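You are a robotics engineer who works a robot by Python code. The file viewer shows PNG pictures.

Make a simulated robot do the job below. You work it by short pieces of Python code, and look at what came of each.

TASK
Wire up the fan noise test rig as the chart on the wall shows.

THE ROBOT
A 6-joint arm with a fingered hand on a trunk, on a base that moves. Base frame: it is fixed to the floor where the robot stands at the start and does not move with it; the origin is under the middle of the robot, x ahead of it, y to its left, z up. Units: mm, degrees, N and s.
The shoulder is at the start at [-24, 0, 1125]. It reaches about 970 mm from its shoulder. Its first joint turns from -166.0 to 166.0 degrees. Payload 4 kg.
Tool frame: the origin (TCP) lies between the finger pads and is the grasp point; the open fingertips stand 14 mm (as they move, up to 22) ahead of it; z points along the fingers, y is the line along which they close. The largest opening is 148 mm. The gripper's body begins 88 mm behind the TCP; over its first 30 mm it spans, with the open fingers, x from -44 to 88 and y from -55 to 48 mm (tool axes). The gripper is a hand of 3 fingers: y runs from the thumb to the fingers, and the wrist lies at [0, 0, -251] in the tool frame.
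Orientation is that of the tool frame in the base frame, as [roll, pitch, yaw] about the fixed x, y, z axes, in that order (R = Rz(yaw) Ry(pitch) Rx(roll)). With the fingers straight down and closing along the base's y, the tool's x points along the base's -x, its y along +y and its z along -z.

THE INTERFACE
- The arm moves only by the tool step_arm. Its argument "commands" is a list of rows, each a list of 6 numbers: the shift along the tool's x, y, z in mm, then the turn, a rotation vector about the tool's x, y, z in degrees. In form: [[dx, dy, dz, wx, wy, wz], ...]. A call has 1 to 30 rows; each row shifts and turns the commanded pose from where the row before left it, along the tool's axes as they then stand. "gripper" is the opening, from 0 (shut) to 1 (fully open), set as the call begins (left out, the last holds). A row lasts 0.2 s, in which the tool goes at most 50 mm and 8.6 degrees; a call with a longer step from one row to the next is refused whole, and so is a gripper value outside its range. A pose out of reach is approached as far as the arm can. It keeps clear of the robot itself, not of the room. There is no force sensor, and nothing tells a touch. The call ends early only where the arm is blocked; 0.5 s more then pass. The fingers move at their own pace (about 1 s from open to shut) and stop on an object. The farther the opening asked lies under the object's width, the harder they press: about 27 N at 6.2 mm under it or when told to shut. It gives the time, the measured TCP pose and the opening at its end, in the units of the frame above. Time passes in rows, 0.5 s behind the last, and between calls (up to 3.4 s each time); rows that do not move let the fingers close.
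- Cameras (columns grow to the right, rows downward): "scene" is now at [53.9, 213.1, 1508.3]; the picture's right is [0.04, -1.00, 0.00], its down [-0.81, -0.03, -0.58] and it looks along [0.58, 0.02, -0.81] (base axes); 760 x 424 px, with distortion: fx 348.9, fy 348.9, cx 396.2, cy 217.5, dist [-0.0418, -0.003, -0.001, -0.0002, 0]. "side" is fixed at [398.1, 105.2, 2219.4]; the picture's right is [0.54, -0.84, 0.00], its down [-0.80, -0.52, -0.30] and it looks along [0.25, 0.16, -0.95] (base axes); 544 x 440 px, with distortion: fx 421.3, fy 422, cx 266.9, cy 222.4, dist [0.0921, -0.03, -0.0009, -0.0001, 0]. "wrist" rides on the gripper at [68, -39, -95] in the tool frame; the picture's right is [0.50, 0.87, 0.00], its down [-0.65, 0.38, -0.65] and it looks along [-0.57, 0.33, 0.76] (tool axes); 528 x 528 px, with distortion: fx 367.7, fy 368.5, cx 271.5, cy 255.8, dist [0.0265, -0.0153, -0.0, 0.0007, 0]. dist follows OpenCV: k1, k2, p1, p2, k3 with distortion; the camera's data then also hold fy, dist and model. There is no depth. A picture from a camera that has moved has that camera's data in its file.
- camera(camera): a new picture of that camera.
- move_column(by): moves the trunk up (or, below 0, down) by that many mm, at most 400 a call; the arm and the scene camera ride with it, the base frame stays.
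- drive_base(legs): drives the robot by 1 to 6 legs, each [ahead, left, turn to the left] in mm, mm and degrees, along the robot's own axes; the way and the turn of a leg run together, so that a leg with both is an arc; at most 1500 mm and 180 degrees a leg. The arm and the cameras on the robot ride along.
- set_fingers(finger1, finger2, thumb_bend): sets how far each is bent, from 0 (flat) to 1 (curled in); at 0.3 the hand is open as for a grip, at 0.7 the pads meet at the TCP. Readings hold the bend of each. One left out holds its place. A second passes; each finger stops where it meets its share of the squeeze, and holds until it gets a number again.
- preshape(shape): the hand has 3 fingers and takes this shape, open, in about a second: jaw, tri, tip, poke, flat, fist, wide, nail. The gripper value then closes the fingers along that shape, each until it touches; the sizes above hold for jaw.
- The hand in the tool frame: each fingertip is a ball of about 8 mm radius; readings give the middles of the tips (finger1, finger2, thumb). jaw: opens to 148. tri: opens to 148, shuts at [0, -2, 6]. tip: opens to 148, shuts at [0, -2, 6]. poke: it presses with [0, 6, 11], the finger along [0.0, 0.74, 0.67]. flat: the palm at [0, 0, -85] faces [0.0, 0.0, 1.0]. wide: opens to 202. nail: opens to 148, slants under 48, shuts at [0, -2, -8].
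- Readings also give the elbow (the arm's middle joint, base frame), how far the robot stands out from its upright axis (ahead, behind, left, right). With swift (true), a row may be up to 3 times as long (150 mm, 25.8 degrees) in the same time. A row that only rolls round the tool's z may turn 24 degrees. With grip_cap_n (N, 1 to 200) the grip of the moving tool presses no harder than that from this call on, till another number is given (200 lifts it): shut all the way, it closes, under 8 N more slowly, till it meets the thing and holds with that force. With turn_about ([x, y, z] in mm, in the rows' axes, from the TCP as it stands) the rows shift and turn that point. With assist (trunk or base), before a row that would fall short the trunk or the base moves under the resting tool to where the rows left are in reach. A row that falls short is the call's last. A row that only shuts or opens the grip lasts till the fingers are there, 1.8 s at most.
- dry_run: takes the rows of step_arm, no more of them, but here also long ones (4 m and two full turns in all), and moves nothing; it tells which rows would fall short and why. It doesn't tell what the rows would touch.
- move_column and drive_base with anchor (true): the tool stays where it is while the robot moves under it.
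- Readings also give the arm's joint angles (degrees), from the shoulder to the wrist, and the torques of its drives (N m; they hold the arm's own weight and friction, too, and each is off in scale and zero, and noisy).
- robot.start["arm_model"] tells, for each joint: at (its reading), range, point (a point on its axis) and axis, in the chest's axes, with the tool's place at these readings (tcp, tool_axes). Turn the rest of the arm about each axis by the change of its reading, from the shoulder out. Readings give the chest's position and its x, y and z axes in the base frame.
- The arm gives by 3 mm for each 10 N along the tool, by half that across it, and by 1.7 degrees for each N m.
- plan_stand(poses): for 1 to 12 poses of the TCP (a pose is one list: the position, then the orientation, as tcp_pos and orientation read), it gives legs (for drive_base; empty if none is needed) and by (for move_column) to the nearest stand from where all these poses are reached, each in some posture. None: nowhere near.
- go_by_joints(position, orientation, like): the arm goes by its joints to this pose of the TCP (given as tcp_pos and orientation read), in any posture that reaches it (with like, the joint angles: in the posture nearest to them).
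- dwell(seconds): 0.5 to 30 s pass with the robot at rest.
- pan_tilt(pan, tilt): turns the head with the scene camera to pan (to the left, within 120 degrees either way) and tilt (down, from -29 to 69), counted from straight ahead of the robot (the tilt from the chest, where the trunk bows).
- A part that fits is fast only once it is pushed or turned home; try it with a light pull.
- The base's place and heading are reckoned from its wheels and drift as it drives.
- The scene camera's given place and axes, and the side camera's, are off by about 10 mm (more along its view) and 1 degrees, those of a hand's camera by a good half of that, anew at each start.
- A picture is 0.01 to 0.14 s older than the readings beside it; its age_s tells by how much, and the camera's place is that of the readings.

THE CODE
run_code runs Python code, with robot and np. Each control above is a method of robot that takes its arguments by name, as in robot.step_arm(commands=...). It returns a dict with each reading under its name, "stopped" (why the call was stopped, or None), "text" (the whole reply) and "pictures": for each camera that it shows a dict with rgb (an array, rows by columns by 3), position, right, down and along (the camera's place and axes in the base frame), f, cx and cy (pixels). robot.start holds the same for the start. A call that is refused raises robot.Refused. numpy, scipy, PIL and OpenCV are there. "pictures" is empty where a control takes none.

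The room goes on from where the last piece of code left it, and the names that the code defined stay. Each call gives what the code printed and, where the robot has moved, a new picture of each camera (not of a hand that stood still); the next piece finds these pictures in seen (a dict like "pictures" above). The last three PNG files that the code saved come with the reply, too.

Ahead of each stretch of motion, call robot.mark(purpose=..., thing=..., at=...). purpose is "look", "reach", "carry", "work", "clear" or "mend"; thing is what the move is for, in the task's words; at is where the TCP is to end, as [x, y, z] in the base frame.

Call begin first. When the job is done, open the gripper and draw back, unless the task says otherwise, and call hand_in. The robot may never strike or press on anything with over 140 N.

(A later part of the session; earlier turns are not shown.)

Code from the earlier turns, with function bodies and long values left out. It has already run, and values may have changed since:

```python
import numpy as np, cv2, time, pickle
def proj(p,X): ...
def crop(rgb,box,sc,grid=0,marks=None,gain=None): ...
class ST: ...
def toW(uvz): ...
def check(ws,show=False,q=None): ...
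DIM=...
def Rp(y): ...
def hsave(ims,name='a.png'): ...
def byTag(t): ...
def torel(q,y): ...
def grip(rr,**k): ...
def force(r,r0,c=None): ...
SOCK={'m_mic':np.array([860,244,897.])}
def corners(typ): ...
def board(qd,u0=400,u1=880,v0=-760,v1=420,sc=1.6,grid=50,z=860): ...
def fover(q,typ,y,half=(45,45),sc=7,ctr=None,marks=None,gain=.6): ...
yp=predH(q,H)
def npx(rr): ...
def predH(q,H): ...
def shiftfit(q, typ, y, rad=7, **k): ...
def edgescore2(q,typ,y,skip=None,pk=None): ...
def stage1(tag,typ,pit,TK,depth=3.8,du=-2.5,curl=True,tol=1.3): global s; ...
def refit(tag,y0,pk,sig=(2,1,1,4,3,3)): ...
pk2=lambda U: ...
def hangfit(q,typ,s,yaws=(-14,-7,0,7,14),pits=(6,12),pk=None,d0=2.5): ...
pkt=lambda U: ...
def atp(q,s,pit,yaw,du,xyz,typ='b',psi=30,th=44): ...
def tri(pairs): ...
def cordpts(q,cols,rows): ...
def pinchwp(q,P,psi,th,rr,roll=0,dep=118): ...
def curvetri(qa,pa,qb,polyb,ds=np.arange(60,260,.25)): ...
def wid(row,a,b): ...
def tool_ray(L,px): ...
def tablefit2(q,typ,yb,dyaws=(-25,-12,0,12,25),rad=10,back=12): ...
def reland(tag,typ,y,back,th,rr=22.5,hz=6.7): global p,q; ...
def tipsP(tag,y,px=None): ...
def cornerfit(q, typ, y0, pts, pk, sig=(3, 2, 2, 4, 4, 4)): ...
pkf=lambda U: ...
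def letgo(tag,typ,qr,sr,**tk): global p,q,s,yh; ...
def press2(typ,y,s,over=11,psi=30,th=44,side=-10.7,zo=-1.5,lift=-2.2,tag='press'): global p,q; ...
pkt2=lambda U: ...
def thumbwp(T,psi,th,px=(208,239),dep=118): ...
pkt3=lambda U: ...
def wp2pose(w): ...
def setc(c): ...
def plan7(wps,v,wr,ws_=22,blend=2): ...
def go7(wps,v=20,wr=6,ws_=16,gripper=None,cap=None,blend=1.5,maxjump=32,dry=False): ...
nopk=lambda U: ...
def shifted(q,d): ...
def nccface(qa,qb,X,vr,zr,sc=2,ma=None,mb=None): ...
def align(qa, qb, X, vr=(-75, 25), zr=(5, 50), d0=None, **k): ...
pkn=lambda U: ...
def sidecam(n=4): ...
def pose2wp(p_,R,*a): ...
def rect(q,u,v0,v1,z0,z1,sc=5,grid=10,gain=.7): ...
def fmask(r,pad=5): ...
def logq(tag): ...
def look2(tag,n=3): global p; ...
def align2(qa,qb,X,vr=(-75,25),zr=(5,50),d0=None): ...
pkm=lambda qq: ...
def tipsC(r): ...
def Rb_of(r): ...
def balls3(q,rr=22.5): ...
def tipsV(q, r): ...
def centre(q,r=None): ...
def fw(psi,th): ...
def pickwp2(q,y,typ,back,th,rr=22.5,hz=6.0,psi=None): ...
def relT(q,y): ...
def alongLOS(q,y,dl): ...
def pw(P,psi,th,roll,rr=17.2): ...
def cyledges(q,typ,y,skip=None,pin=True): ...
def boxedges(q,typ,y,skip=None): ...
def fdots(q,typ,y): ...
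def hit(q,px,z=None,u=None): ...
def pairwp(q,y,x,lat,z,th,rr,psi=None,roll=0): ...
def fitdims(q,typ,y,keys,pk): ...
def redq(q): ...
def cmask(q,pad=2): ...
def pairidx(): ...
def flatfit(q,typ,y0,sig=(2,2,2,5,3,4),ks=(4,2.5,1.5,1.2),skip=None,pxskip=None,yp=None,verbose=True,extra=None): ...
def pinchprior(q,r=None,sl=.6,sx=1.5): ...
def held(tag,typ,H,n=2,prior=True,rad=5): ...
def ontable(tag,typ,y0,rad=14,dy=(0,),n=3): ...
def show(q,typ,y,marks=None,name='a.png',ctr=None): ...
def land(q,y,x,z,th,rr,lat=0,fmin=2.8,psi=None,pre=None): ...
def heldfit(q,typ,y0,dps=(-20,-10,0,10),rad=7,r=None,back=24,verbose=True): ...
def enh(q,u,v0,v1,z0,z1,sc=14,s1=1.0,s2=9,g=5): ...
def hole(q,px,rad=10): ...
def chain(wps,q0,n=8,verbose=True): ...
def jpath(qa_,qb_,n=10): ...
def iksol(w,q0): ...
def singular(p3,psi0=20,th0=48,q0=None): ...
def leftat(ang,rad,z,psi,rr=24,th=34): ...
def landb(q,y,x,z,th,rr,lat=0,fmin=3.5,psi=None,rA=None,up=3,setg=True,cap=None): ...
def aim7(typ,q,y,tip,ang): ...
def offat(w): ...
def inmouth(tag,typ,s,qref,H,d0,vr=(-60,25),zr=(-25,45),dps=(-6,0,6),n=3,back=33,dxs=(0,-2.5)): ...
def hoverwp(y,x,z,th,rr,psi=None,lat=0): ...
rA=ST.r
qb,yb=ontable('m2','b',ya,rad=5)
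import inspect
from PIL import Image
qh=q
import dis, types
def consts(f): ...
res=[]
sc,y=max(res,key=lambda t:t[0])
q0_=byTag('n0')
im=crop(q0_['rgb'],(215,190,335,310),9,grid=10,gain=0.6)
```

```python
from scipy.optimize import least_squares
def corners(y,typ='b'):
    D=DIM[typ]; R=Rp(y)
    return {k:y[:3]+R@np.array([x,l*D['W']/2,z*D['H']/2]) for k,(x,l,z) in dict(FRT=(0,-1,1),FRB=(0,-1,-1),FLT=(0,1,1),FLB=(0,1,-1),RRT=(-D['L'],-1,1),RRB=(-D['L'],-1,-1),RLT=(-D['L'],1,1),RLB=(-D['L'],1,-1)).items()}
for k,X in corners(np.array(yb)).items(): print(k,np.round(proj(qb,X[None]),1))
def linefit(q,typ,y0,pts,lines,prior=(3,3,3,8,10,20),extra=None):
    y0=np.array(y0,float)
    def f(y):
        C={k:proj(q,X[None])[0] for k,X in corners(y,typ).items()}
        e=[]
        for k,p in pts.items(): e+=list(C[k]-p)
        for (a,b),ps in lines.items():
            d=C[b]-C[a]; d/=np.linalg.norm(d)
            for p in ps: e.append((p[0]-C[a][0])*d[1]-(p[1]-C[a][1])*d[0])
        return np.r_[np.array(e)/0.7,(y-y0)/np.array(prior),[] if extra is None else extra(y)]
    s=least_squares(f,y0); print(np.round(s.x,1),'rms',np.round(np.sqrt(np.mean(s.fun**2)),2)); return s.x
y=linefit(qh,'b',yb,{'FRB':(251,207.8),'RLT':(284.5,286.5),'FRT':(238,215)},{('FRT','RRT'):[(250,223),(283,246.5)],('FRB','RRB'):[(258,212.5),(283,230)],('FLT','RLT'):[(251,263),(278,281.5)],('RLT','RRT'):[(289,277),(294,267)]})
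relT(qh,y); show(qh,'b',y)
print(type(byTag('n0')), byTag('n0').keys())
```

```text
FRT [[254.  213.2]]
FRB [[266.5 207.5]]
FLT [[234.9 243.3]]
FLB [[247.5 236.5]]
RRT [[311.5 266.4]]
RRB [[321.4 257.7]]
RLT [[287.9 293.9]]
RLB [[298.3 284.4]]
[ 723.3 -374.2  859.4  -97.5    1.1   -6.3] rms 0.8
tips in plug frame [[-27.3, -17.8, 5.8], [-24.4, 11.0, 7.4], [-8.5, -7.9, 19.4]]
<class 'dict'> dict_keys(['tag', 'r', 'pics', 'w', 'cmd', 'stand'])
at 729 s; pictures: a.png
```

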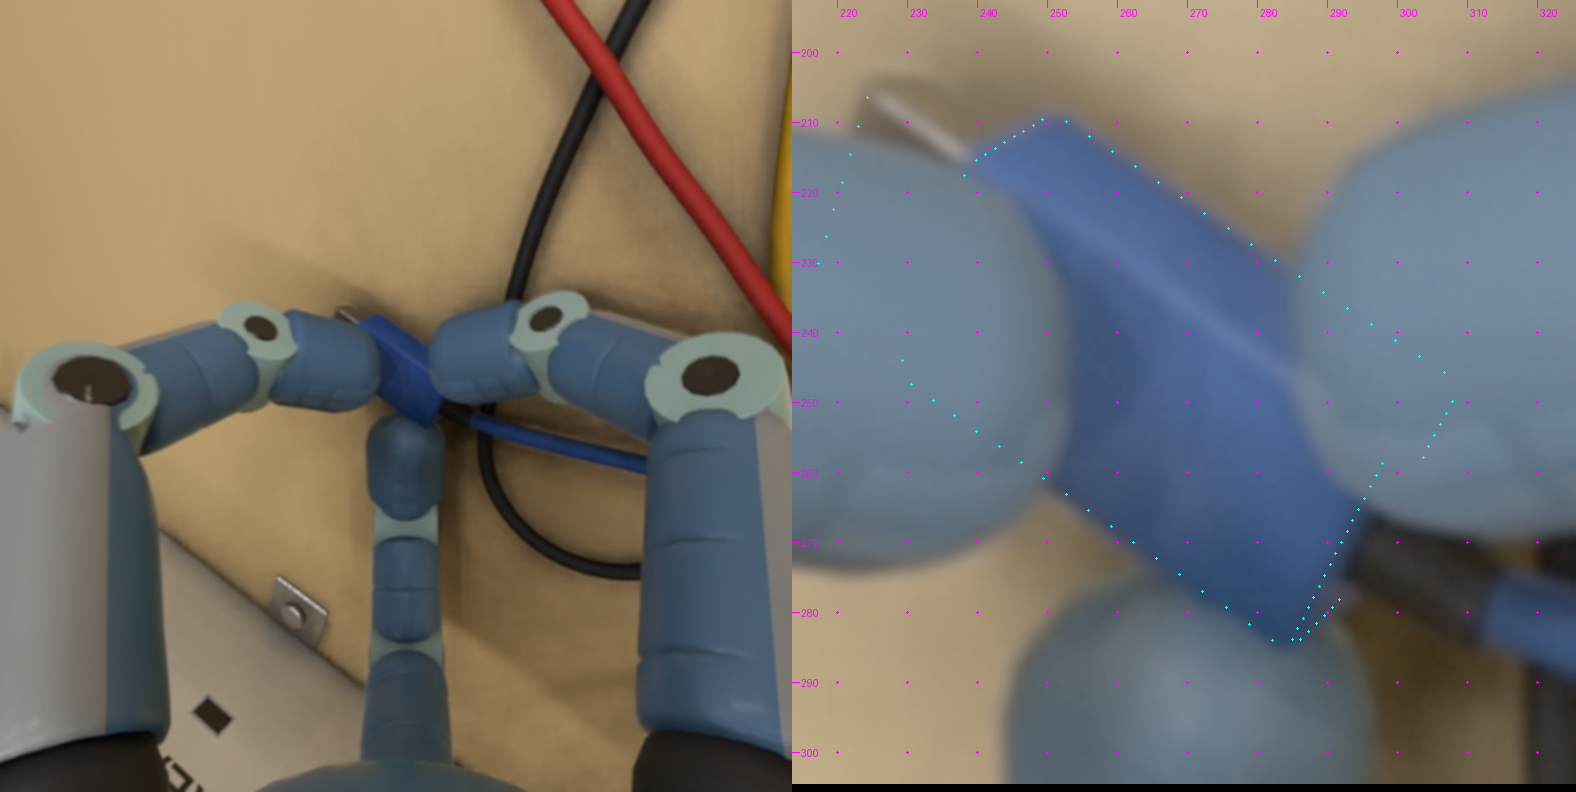

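```python
y=linefit(qh,'b',y,{'FRB':(251,207.8),'RLT':(284.5,286.5),'FRT':(238,215)},{('FRT','RRT'):[(250,223),(283,246.5)],('FRB','RRB'):[(258,212.5),(283,230)],('FLT','RLT'):[(251,263),(278,281.5)],('RLT','RRT'):[(289,277),(294,267)]},prior=(5,5,5,8,10,10),extra=pinchprior(qh))
relT(qh,y)
H=torel(qh,y)
robot.mark(purpose="carry", thing="blue cable's free plug to METER USB", at=list(np.round(toW(np.array([815,194,905.])),0)))
r=go7([ST.w+[0,0,5,0,0,0],ST.w+[0,0,17,0,0,0]],v=3.5)
print(r['fingertips'],force(r,rA)[0])
q,y=held('n2','b',H)
show(q,'b',y)
```

```text
[ 722.7 -373.6  860.5  -96.1   -0.9   -6.9] rms 1.0
tips in plug frame [[-27.4, -16.3, 3.8], [-23.7, 12.4, 5.8], [-8.7, -7.1, 18.1]]
t 730.8 6 rows; at [ 724.7  -348.61  891.98 -106.9    34.      0.  ] -120.00000000000003 err [ 0.2  -0.03 -0.35  0.12  0.    0.1 ] q [1.7, 29.4, 0.0, 71.6, -33.5, 77.6, -65.7]
[[15.2, 8.4, -7.3], [-14.1, 7.0, -7.6], [0.7, -14.6, -8.5]] [-0.05  0.02 -0.08]
flat [ 718.76 -372.02  878.94 -103.84   -1.51   -5.48] +- [0.34 0.33 0.56 1.08 1.48 2.3 ] n 28 med 0.07
tips in plug frame [[-27.0, -14.9, -0.3], [-24.5, 14.1, 3.6], [-8.3, -2.8, 15.3]]
at 731 s; pictures: scene, wrist, side, a.png
```

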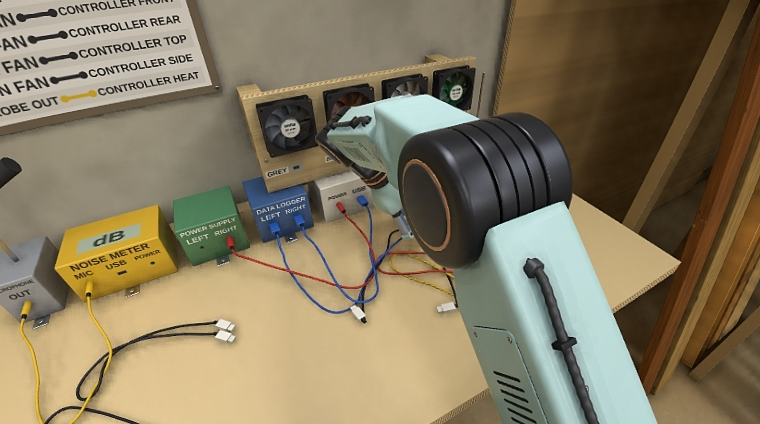

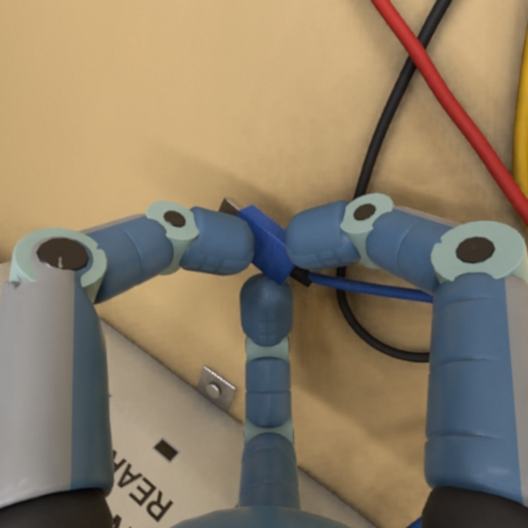

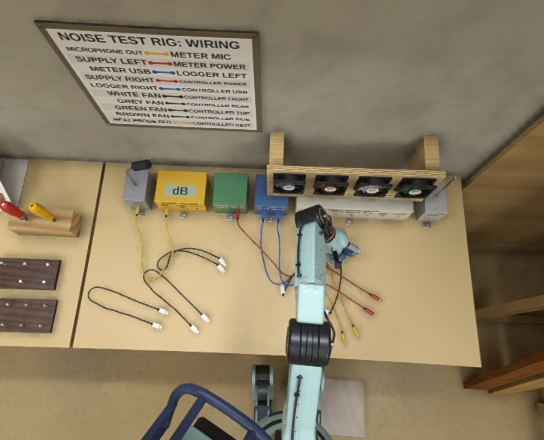

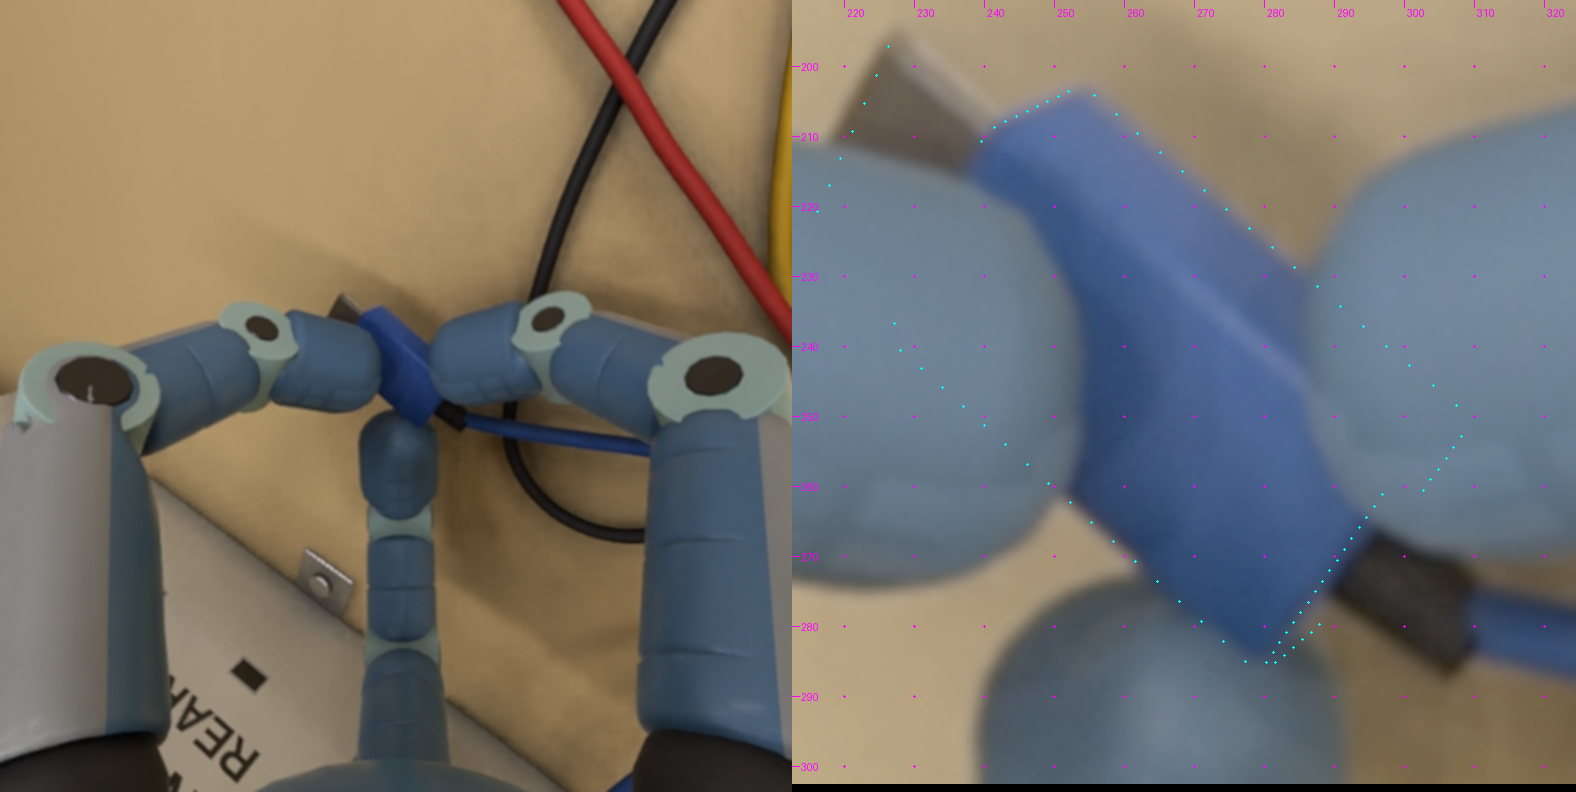

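```python
H=torel(q,y); rB=ST.r
W=[np.array(w,float) for w in [(715,-335,930,-98,36,0),(690,-270,960,-72,38,0),(685,-170,965,-50,40,0),(700,-60,960,-32,42,0)]]
W2=[np.array(w,float) for w in [(735,70,945,-16,45,0),(780,180,915,-3,48,0)]]
P=plan7(W+W2,18,5); print(check(P)[:2])
r=go7(W,v=18,wr=5)
print(r['fingertips'])
q,y=held('n3','b',H)
show(q,'b',y)
```

```text
(np.float64(4.737960474192701e-13), np.float64(3.9569377105442385))
t 736.8 21 rows; at [700. -60. 960. -32.  42.   0.] -120.00000000000003 err [-1.9  -0.12  0.43  0.12  0.2   0.1 ] q [-32.5, 6.0, 0.0, 105.3, -59.3, 51.8, -82.7]
[[9.5, 9.4, -9.2], [-12.5, 7.3, -7.5], [-0.2, -16.1, -6.7]]
flat [720.29 -70.24 950.27 -31.66   2.16  -5.32] +- [0.76 0.52 1.16 1.96 3.08 2.76] n 12 med 0.19
tips in plug frame [[-26.3, -11.0, -1.0], [-23.5, 10.9, 1.1], [-5.1, -2.8, 14.3]]
at 737 s; pictures: scene, wrist, side, a.png
```

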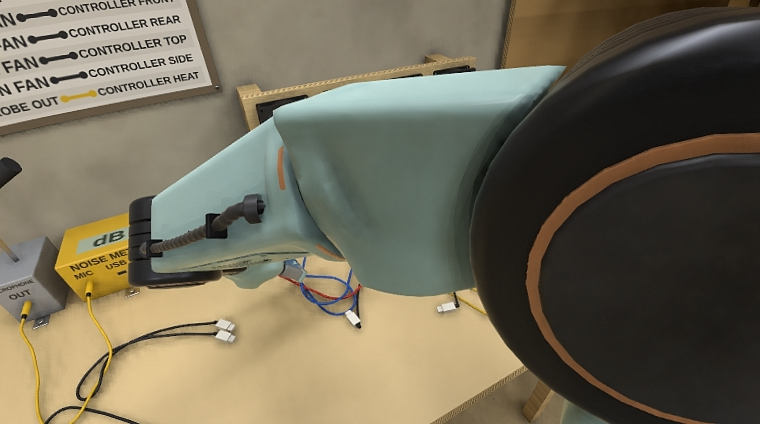

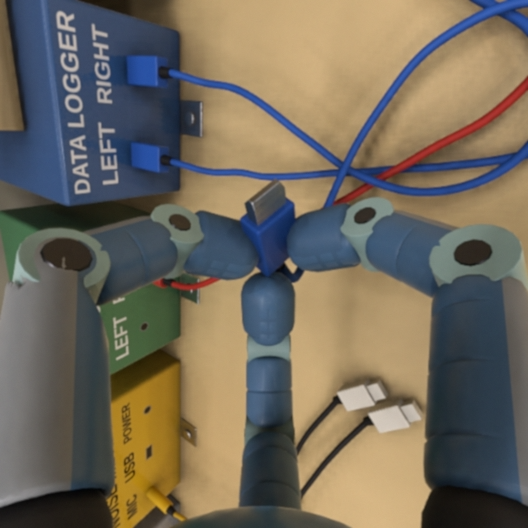

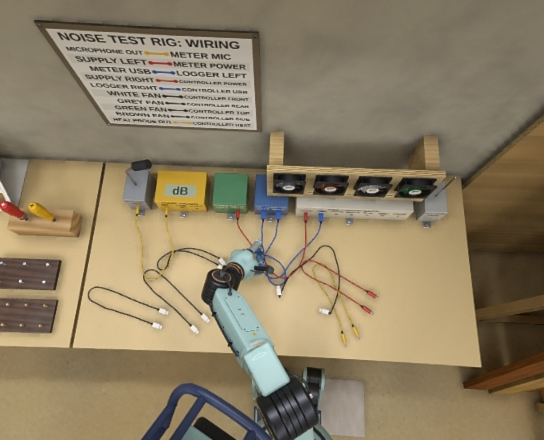

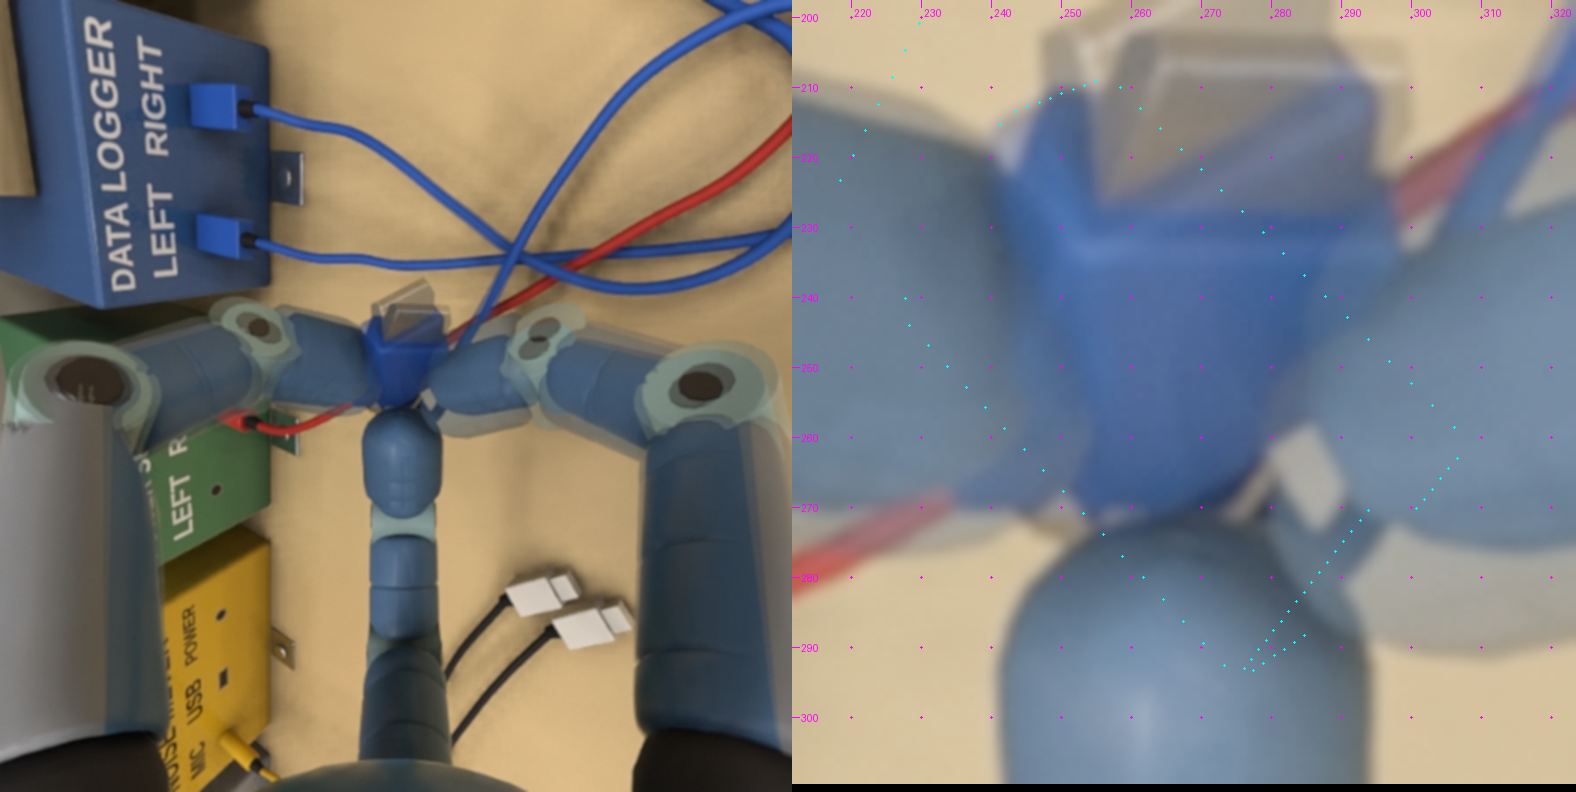

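```python
q=look2('n4'); print(ST.r['fingertips'],ST.r['bend'])
hsave([Image.fromarray(np.clip(q['rgb'],0,255).astype(np.uint8)).resize((900,900),Image.BICUBIC),crop(q['rgb'],(210,180,330,300),7.5,grid=10,gain=0.6)])
qd=sidecam(); board(qd,400,900,-560,300,2.1,50).save('b.png')
```

```text
[[9.5, 9.4, -9.2], [-12.5, 7.3, -7.5], [-0.2, -16.1, -6.7]] [0.73, 0.72, 0.59]
at 737 s; pictures: a.png, b.png
```

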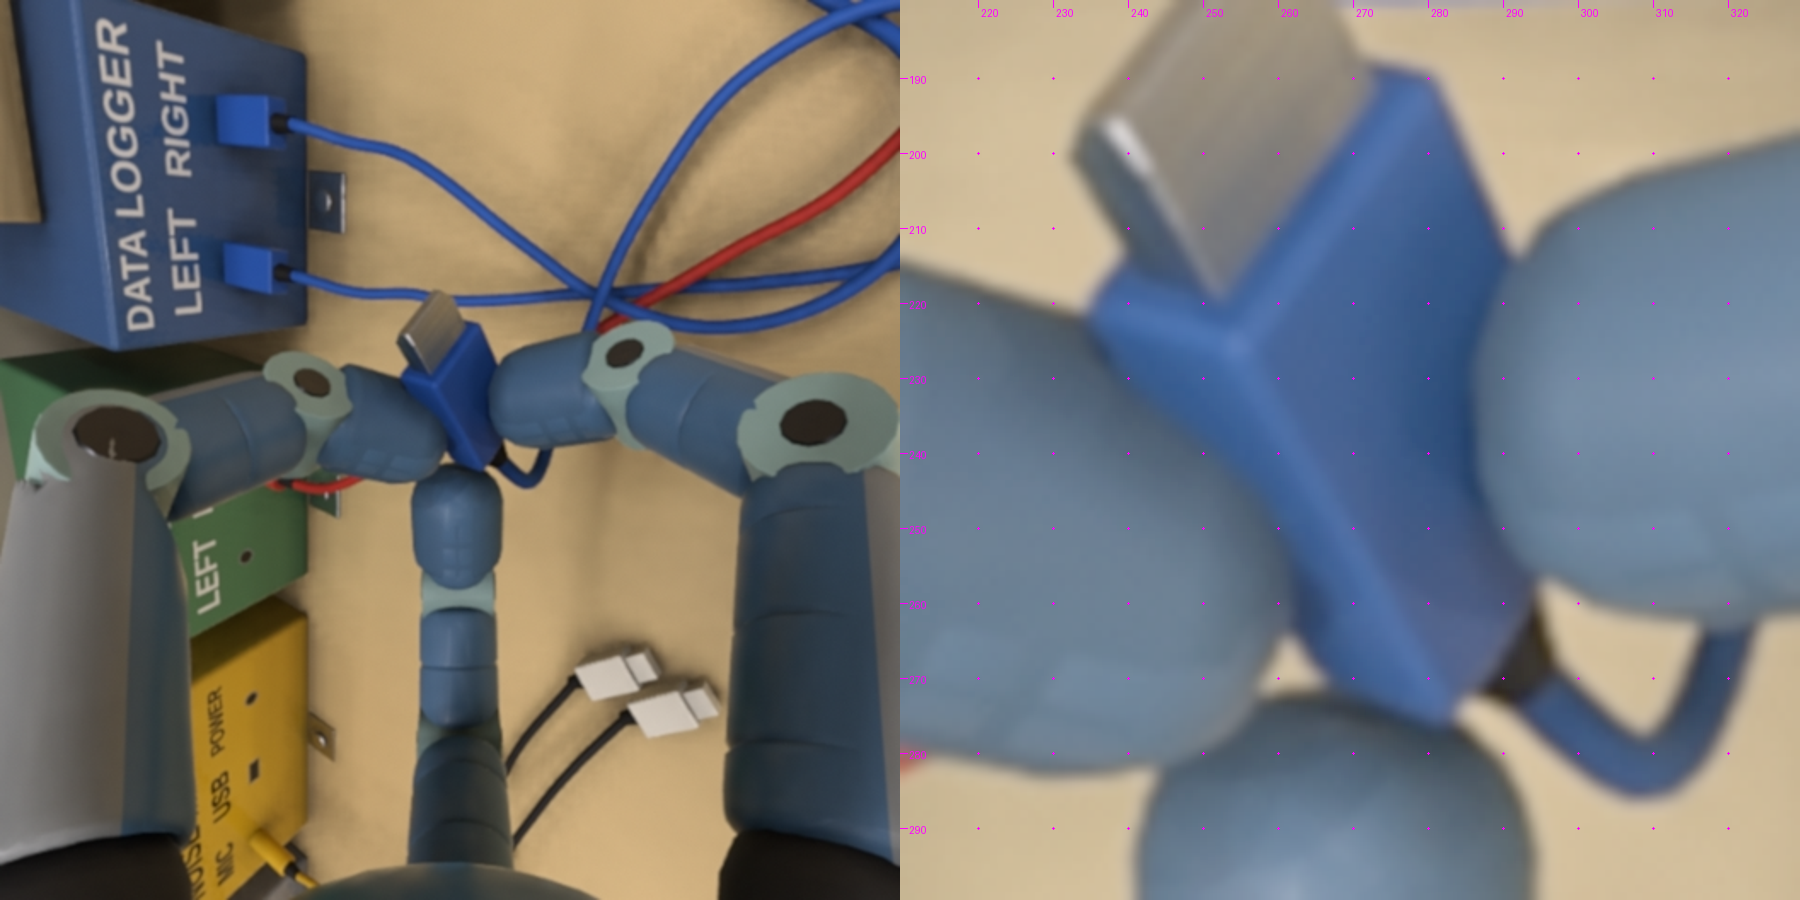

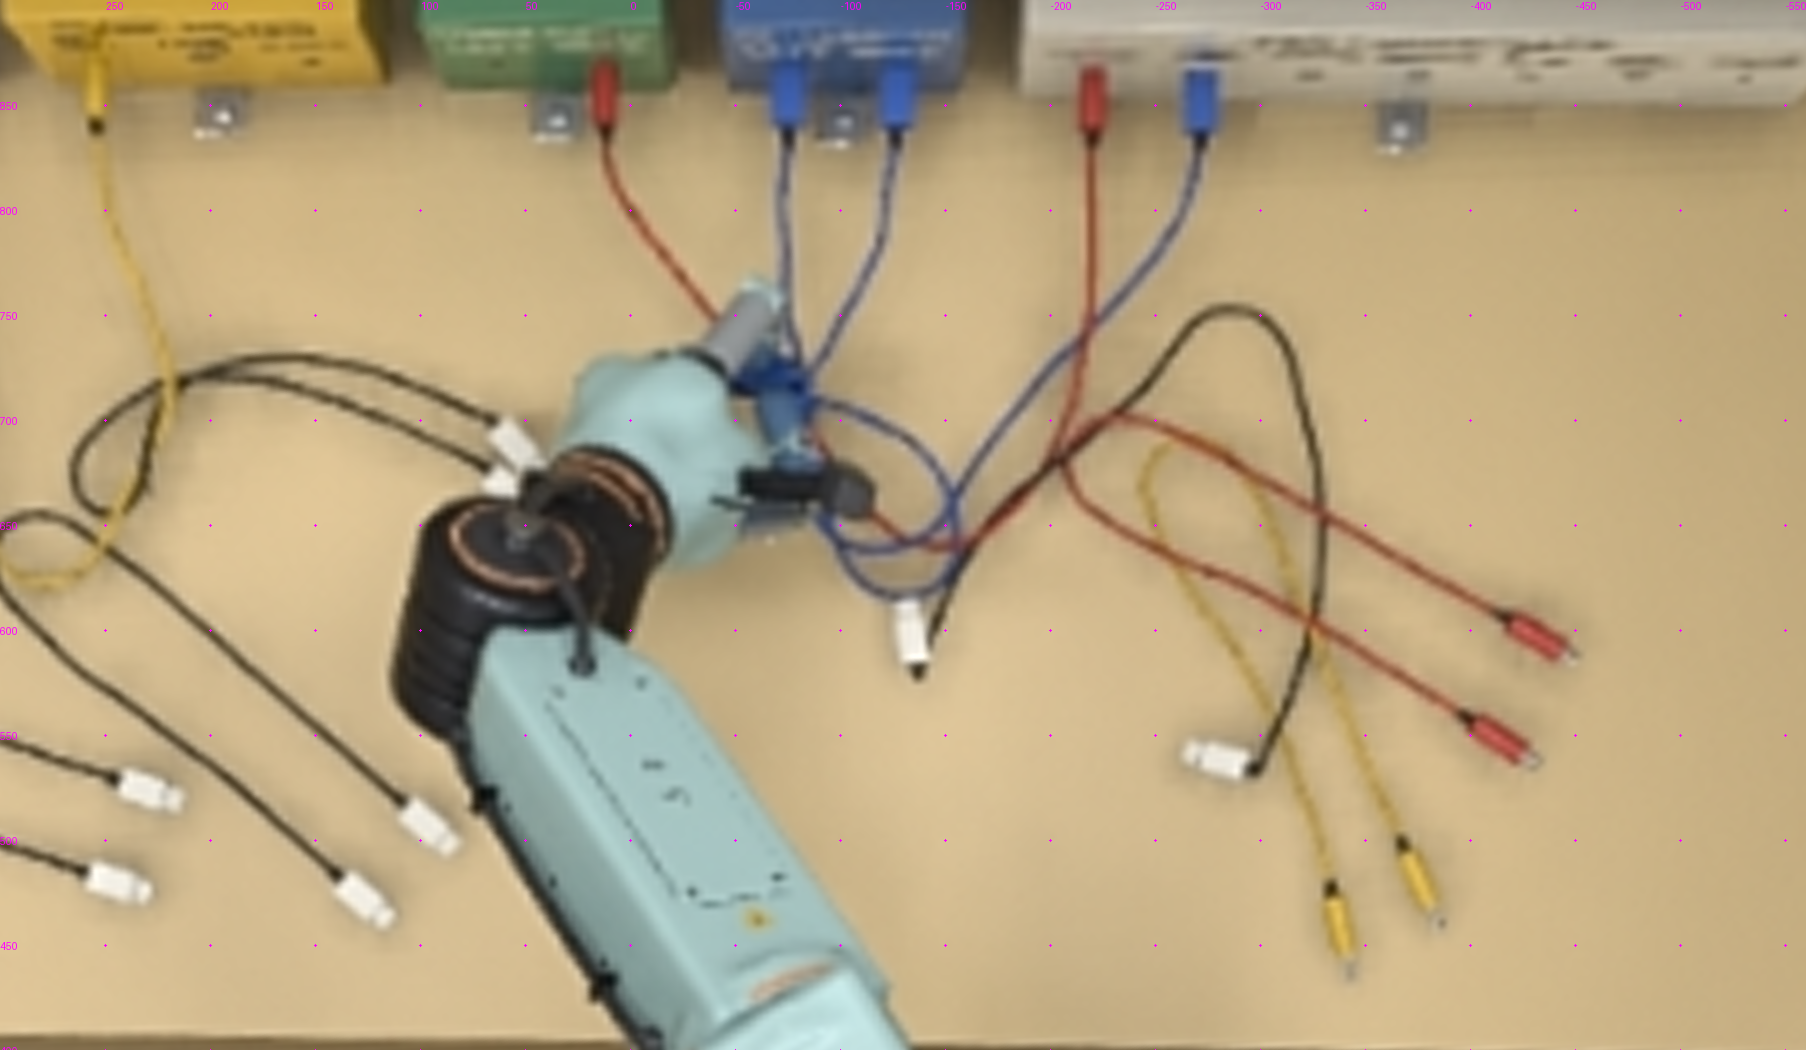

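```python
r4=robot.camera(camera='wrist'); print(r4.get('fingertips'), r4.get('time'))
from scipy.spatial.transform import Rotation as Rot
def R2y(R):
    # inverse of Rp
    best=None
    for sgn in (1,-1):
        a=Rot.from_matrix(R).as_euler('ZYX',degrees=True); yy=np.r_[0,0,0,a[0],sgn*a[1],a[2]]
        e=np.abs(Rp(yy)-R).max()
        if best is None or e<best[0]: best=(e,yy[3:])
    return best[1]
print(np.round(Rp(np.array([0,0,0,0,10,0.])),2), np.round(Rp(np.array([0,0,0,0,0,10.])),2))
def pnp(q,typ,pts,c):
    D=DIM[typ]; out=[]
    rng=np.random.default_rng(0)
    L={k:np.array([x,l*D['W']/2,z*D['H']/2]) for k,(x,l,z) in dict(FRT=(0,-1,1),FRB=(0,-1,-1),FLT=(0,1,1),FLB=(0,1,-1),RRT=(-D['L'],-1,1),RRB=(-D['L'],-1,-1),RLT=(-D['L'],1,1),RLB=(-D['L'],1,-1)).items()}
    X=np.array([L[k] for k in pts]); U=np.array([pts[k] for k in pts],float)
    for i in range(30):
        f=lambda x:(proj(q,x[:3]+X@Rot.from_rotvec(x[3:]).as_matrix().T)-U).ravel()
        s=least_squares(f,np.r_[c,Rot.random(random_state=i).as_rotvec()]); out.append((s.cost,s.x))
    out.sort(key=lambda t:t[0]); c_,x=out[0]
    return c_,np.r_[x[:3],R2y(Rot.from_rotvec(x[3:]).as_matrix())]
for pts in ({'FLT':(234,221),'FLB':(254.5,226),'FRB':(281.5,188.5),'RLB':(283,277),'RLT':(266,271)},{'FRT':(234,221),'FRB':(254.5,226),'FLB':(281.5,188.5),'RRB':(283,277),'RRT':(266,271)}):
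    c_,y=pnp(q,'b',pts,ST.w[:3]); print(round(c_,1),np.round(y,1)); print(np.round(Rp(y).T,2)); relT(q,y)
```

```text
None None
[[ 0.98 -0.   -0.17]
 [ 0.    1.   -0.  ]
 [ 0.17  0.    0.98]] [[ 1.    0.    0.  ]
 [ 0.    0.98 -0.17]
 [ 0.    0.17  0.98]]
12.6 [709.9 -80.8 954.8 -20.5 -28.2  14.5]
[[ 0.83 -0.31 -0.47]
 [ 0.45  0.87  0.22]
 [ 0.34 -0.39  0.85]]
tips in plug frame [[-16.7, 3.8, -16.6], [-10.7, 25.0, -18.6], [-4.5, 15.0, 5.1]]
1.8 [704.2 -82.8 962.2 -85.8  38.3 -93.8]
[[ 0.06 -0.78  0.62]
 [-0.02 -0.62 -0.78]
 [ 1.    0.03 -0.05]]
tips in plug frame [[-22.0, -0.1, -10.8], [-34.6, -11.3, 3.6], [-9.1, -10.9, 10.8]]
at 737 s; pictures: none, as the robot has not moved
```

```python
yv=y.copy(); yv[5]+=180
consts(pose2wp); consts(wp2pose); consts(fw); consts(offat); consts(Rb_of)
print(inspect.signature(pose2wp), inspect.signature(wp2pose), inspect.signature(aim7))
print(ST.spin, ST.w)
for ang in [(-25,20,45),(-25,30,60),(-40,20,50),(-40,30,65),(-50,25,55),(-60,20,50),(-25,38,86)]:
    try:
        w=aim7('b',q,yv,np.array([785,175,885.]),ang); print(ang,np.round(w,1), check([w])[:2] if False else '')
    except Exception as e: print(ang,e)
```

```text
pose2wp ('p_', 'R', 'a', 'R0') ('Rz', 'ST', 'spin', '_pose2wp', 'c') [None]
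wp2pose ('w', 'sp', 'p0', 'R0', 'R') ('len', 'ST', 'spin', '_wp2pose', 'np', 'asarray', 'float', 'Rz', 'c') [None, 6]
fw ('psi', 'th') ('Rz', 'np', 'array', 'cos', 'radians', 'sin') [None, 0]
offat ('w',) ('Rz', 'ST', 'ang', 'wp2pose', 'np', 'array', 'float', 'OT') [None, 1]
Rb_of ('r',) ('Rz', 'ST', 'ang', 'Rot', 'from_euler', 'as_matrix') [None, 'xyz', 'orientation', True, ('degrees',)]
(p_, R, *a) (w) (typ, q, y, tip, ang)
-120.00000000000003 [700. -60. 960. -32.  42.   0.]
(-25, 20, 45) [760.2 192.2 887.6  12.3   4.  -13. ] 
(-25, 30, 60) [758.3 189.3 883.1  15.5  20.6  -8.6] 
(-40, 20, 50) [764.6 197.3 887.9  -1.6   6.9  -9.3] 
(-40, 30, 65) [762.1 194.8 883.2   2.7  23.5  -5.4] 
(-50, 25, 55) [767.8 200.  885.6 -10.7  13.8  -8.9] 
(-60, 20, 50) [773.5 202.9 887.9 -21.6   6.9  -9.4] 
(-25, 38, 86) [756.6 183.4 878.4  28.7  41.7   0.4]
at 737 s; pictures: none, as the robot has not moved
```

```python
H=torel(q,yv)
wE=aim7('b',q,yv,np.array([792,168,892.]),(-28,16,40)); print(np.round(wE,1))
W=[np.array(w,float) for w in [(715,30,948,-24,30,-3),(742,130,920,-8,13,-9)]]+[wE]
P=plan7(W,18,5); print(check(P)[:2])
robot.mark(purpose="mend", thing="blue cable's free plug (turned in the fingers): lay it down before the meter", at=list(np.round(toW(wE[:3]),0)))
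r=go7(W,v=18,wr=5)
print(r['fingertips'])
q=look2('n5'); yp=predH(q,H); print(np.round(yp,1))
show(q,'b',yp)
```

```text
[769.  187.3 896.2   9.3  -2.3 -14.4]
(np.float64(33.093149637752035), np.float64(25.790572295544195))
IK trouble 17 33.1 25.8 [[-33, 7, 103, -57, 52, -85], [-34, 10, 97, -50, 54, -93], [-36, 14, 90, -43, 57, -101], [-37, 19, 82, -36, 61, -111], [-37, 26, 71, -30, 67, -121], [-38, 34, 58, -25, 75, -130], [-38, 45, 38, -21, 87, -140], [-39, 59, 12, -21, 101, -151], [-40, 60, 12, -21, 99, -155]] [ -40.   60.    0.   12.  -21.   99. -155.]
Traceback (most recent call last):
  File "code504", line 8, in <module>
    print(r['fingertips'])
          ~^^^^^^^^^^^^^^
TypeError: 'NoneType' object is not subscriptable
at 737 s; pictures: none, as the robot has not moved
```

```python
for tip in [(792,168,892.),(790,140,892.),(785,115,892)]:
  for ang in [(-28,16,40),(-30,24,52),(-32,28,60),(-35,32,68)]:
    wE=aim7('b',q,yv,np.array(tip),ang)
    W=[np.array((715,30,948,-24,34,-2.))]+[wE,wE-[0,0,16,0,0,0]]
    P=plan7(W,18,5); c=check(P); print(tip,ang,np.round(wE,1),np.round(c[:2],1),np.round(c[2][-1]) if len(c)>2 else '')
```

```text
(792, 168, 892.0) (-28, 16, 40) [769.  187.3 896.2   9.3  -2.3 -14.4] [31.6 17.2] [ -39.   61.    0.   12.  -20.   99. -155.]
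(792, 168, 892.0) (-30, 24, 52) [767.7 186.1 893.    8.4  11.3 -10.3] [ 0.  10.6] [ -40.   51.    0.   32.  -23.   82. -150.]
(792, 168, 892.0) (-32, 28, 60) [767.2 185.5 891.2   8.7  19.   -7.4] [0.  5.7] [ -40.   41.    0.   54.  -26.   64. -144.]
(792, 168, 892.0) (-35, 32, 68) [767.1 185.1 889.2   8.9  26.7  -4.9] [0.  4.5] [ -41.   35.    0.   67.  -32.   50. -136.]
(790, 140, 892.0) (-28, 16, 40) [767.  159.3 896.2   9.3  -2.3 -14.4] [20.7 25.8] [ -38.   61.    0.   12.  -20.  101. -157.]
(790, 140, 892.0) (-30, 24, 52) [765.7 158.1 893.    8.4  11.3 -10.3] [0.  8.4] [ -38.   45.    0.   44.  -23.   76. -149.]
(790, 140, 892.0) (-32, 28, 60) [765.2 157.5 891.2   8.7  19.   -7.4] [0.  5.6] [ -38.   37.    0.   61.  -26.   60. -144.]
(790, 140, 892.0) (-35, 32, 68) [765.1 157.1 889.2   8.9  26.7  -4.9] [0.  5.1] [ -38.   32.    0.   73.  -32.   47. -137.]
(785, 115, 892) (-28, 16, 40) [762.  134.3 896.2   9.3  -2.3 -14.4] [ 9.7 21. ] [ -36.   60.    0.   12.  -20.  103. -159.]
(785, 115, 892) (-30, 24, 52) [760.7 133.1 893.    8.4  11.3 -10.3] [0.  6.7] [ -37.   40.    0.   53.  -23.   72. -149.]
(785, 115, 892) (-32, 28, 60) [760.2 132.5 891.2   8.7  19.   -7.4] [0.  6.4] [ -37.   33.    0.   67.  -26.   57. -144.]
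(785, 115, 892) (-35, 32, 68) [760.1 132.1 889.2   8.9  26.7  -4.9] [0.  5.9] [ -37.   29.    0.   78.  -33.   44. -137.]
at 737 s; pictures: none, as the robot has not moved
```

```python
wE=aim7('b',q,yv,np.array([789,138,890.]),(-28,21,47)); print(np.round(wE,1))
W=[np.array(w,float) for w in [(715,20,948,-22,30,-3),(738,100,922,-5,16,-8)]]+[wE]
P=plan7(W+[wE-[0,0,20,0,0,0]],18,5); c=check(P); print(c[:2],np.round(c[2][-1]))
robot.mark(purpose="mend", thing="blue cable's free plug (turned in the fingers): lay it down before the meter", at=list(np.round(toW(wE[:3]),0)))
r=go7(W,v=18,wr=5)
print(r['fingertips'])
q=look2('n5'); yp=predH(q,H); print(np.round(yp,1))
show(q,'b',yp)
```

```text
[764.8 156.2 892.2   9.6   6.  -12.1]
(np.float64(1.131823499433998e-11), np.float64(11.973787683623321)) [ -38.   52.    0.   30.  -21.   88. -154.]
t 740.8 15 rows; at [764.8  156.16 892.21   9.58   5.96 -12.13] -120.00000000000003 err [-0.66 -1.14 -0.83 -0.26  0.14  0.03] q [-38.0, 52.1, 0.0, 27.0, -21.2, 90.7, -154.6]
[[13.2, 7.0, -8.4], [-12.4, 8.2, -6.9], [0.0, -13.5, -7.9]]
[782.8 139.  888.4 -28.2  20.9  47.1]
at 741 s; pictures: scene, wrist, side, a.png
```

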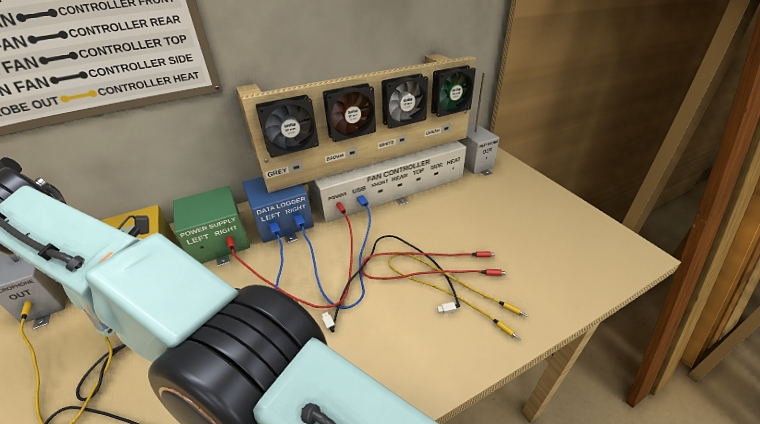

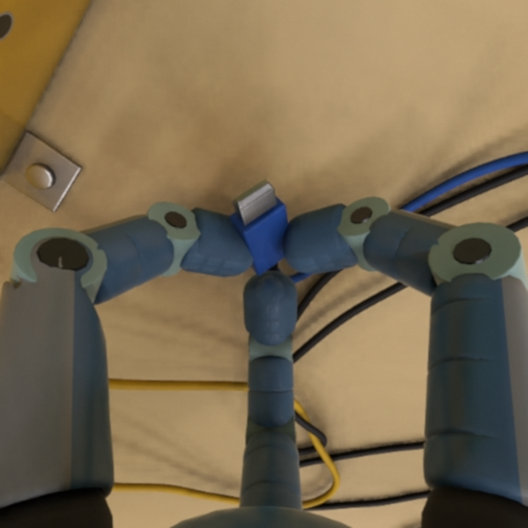

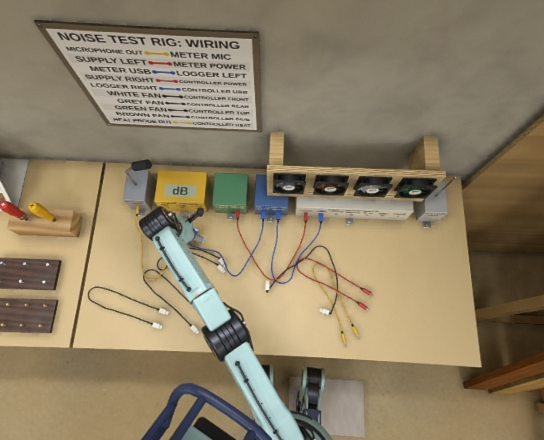

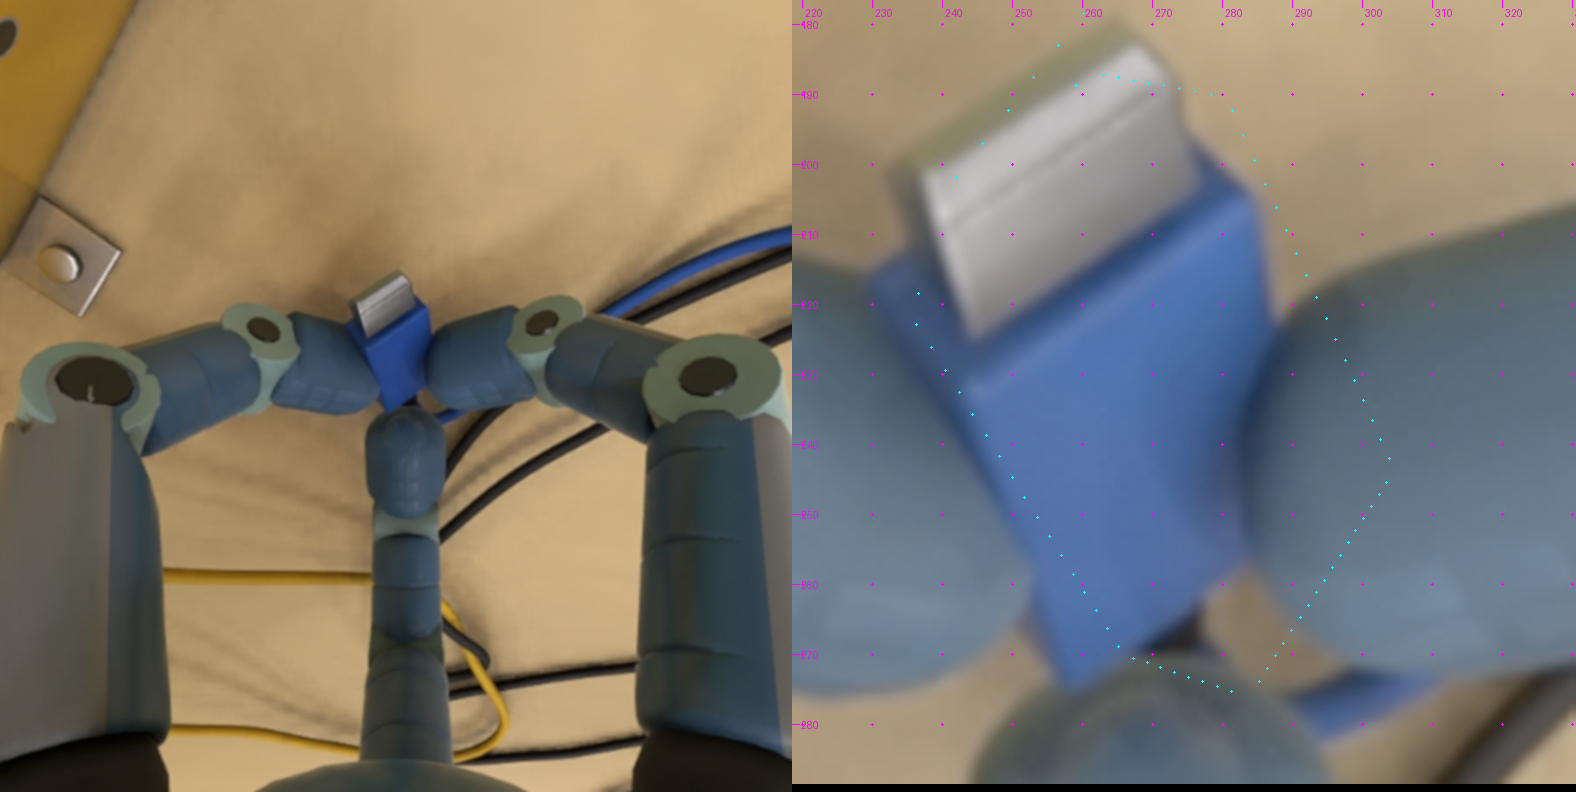

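```python
c_,y=pnp(q,'b',{'FLT':(244,231.5),'FRT':(286,204.5),'FLB':(229,216),'RLT':(258,276),'RRT':(287,255.5)},ST.w[:3]); print(round(c_,1),np.round(y,1)); relT(q,y)
print({k:np.round(v,1).tolist() for k,v in corners(y).items()})
print(np.round(y[:3]-Rp(y)[:,0]*36,1), np.round(tipsV(q,ST.r),1))
show(q,'b',y)
```

```text
7.7 [781.5 141.  886.8 -44.   27.6  34.3]
tips in plug frame [[-11.3, -8.2, 14.1], [-32.6, 5.2, 9.0], [-10.5, 10.9, -1.0]]
{'FRT': [775.4, 134.2, 886.0], 'FRB': [781.4, 135.4, 879.5], 'FLT': [781.6, 146.6, 894.0], 'FLB': [787.5, 147.9, 887.5], 'RRT': [757.5, 151.5, 873.0], 'RRB': [763.5, 152.8, 866.5], 'RLT': [763.7, 163.9, 881.0], 'RLB': [769.6, 165.2, 874.5]}
[758.5 163.2 870.1] [[761.7 139.7 887.8]
 [756.7 163.9 880.8]
 [779.7 156.1 886.6]]
at 741 s; pictures: a.png
```

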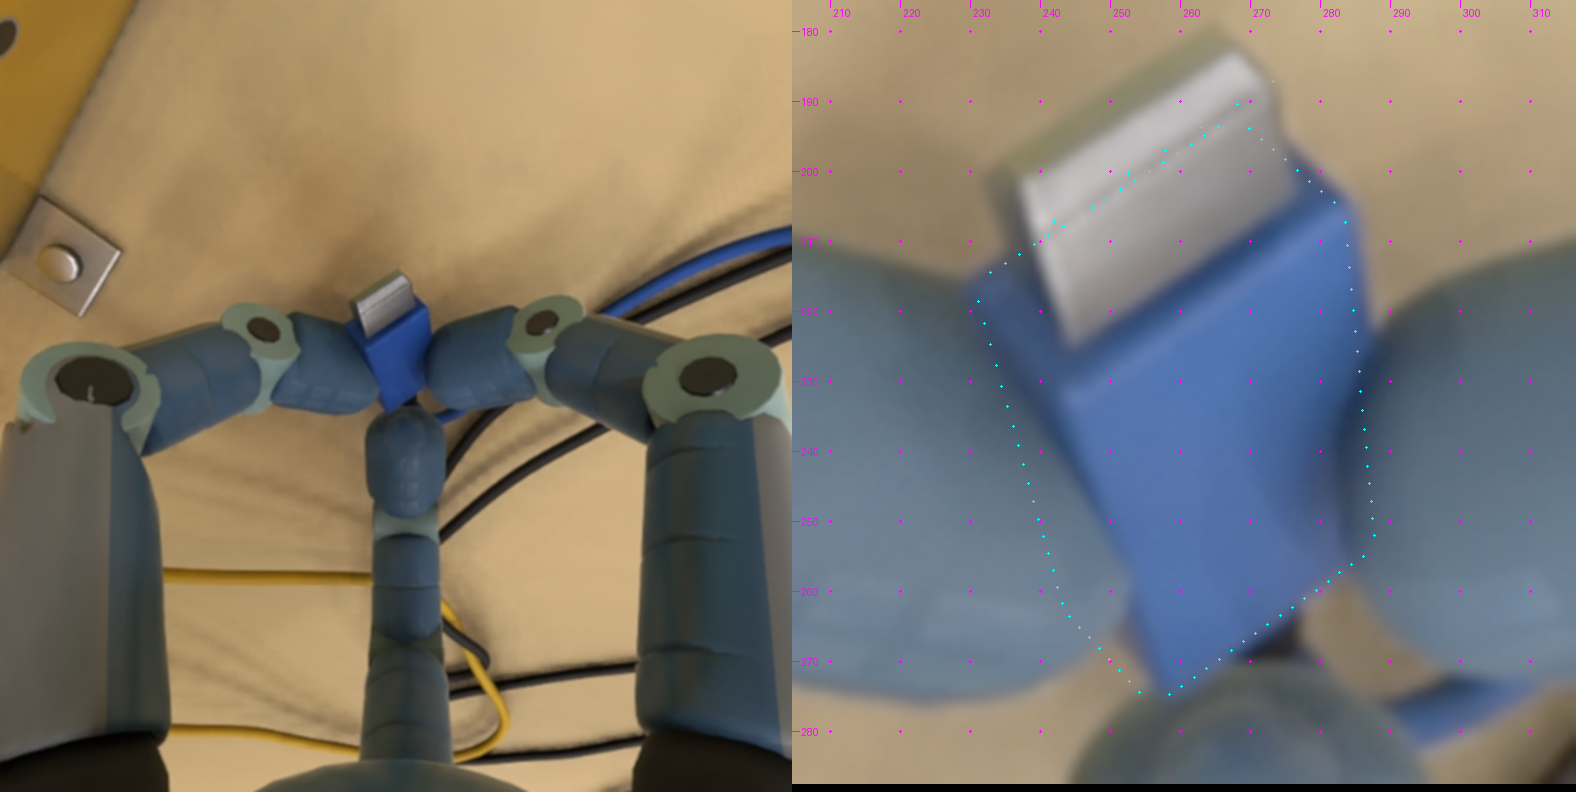

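```python
r=go7([ST.w+[0,0,-13,0,0,0]],v=5)
robot.mark(purpose="mend", thing="blue cable's free plug: let it lie flat", at=list(np.round(r['tcp_pos'],0)))
r=grip(24,grip_cap_n=14)
q=look2('n6')
Image.fromarray(np.clip(q['rgb'],0,255).astype(np.uint8)).resize((1056,1056),Image.BICUBIC).save('a.png')
```

```text
t 742.4 4 rows; at [764.8  156.16 879.21   9.58   5.96 -12.13] -120.00000000000003 err [ 0.39 -0.95  0.67 -0.26  0.14  0.03] q [-37.9, 51.7, 0.0, 29.8, -21.2, 88.4, -153.7]
t 743.7 [-12.18  19.5   -8.1   24.29   0.07  -7.1  -12.63 -20.88  -7.7 ]
at 744 s; pictures: scene, wrist, side, a.png
```

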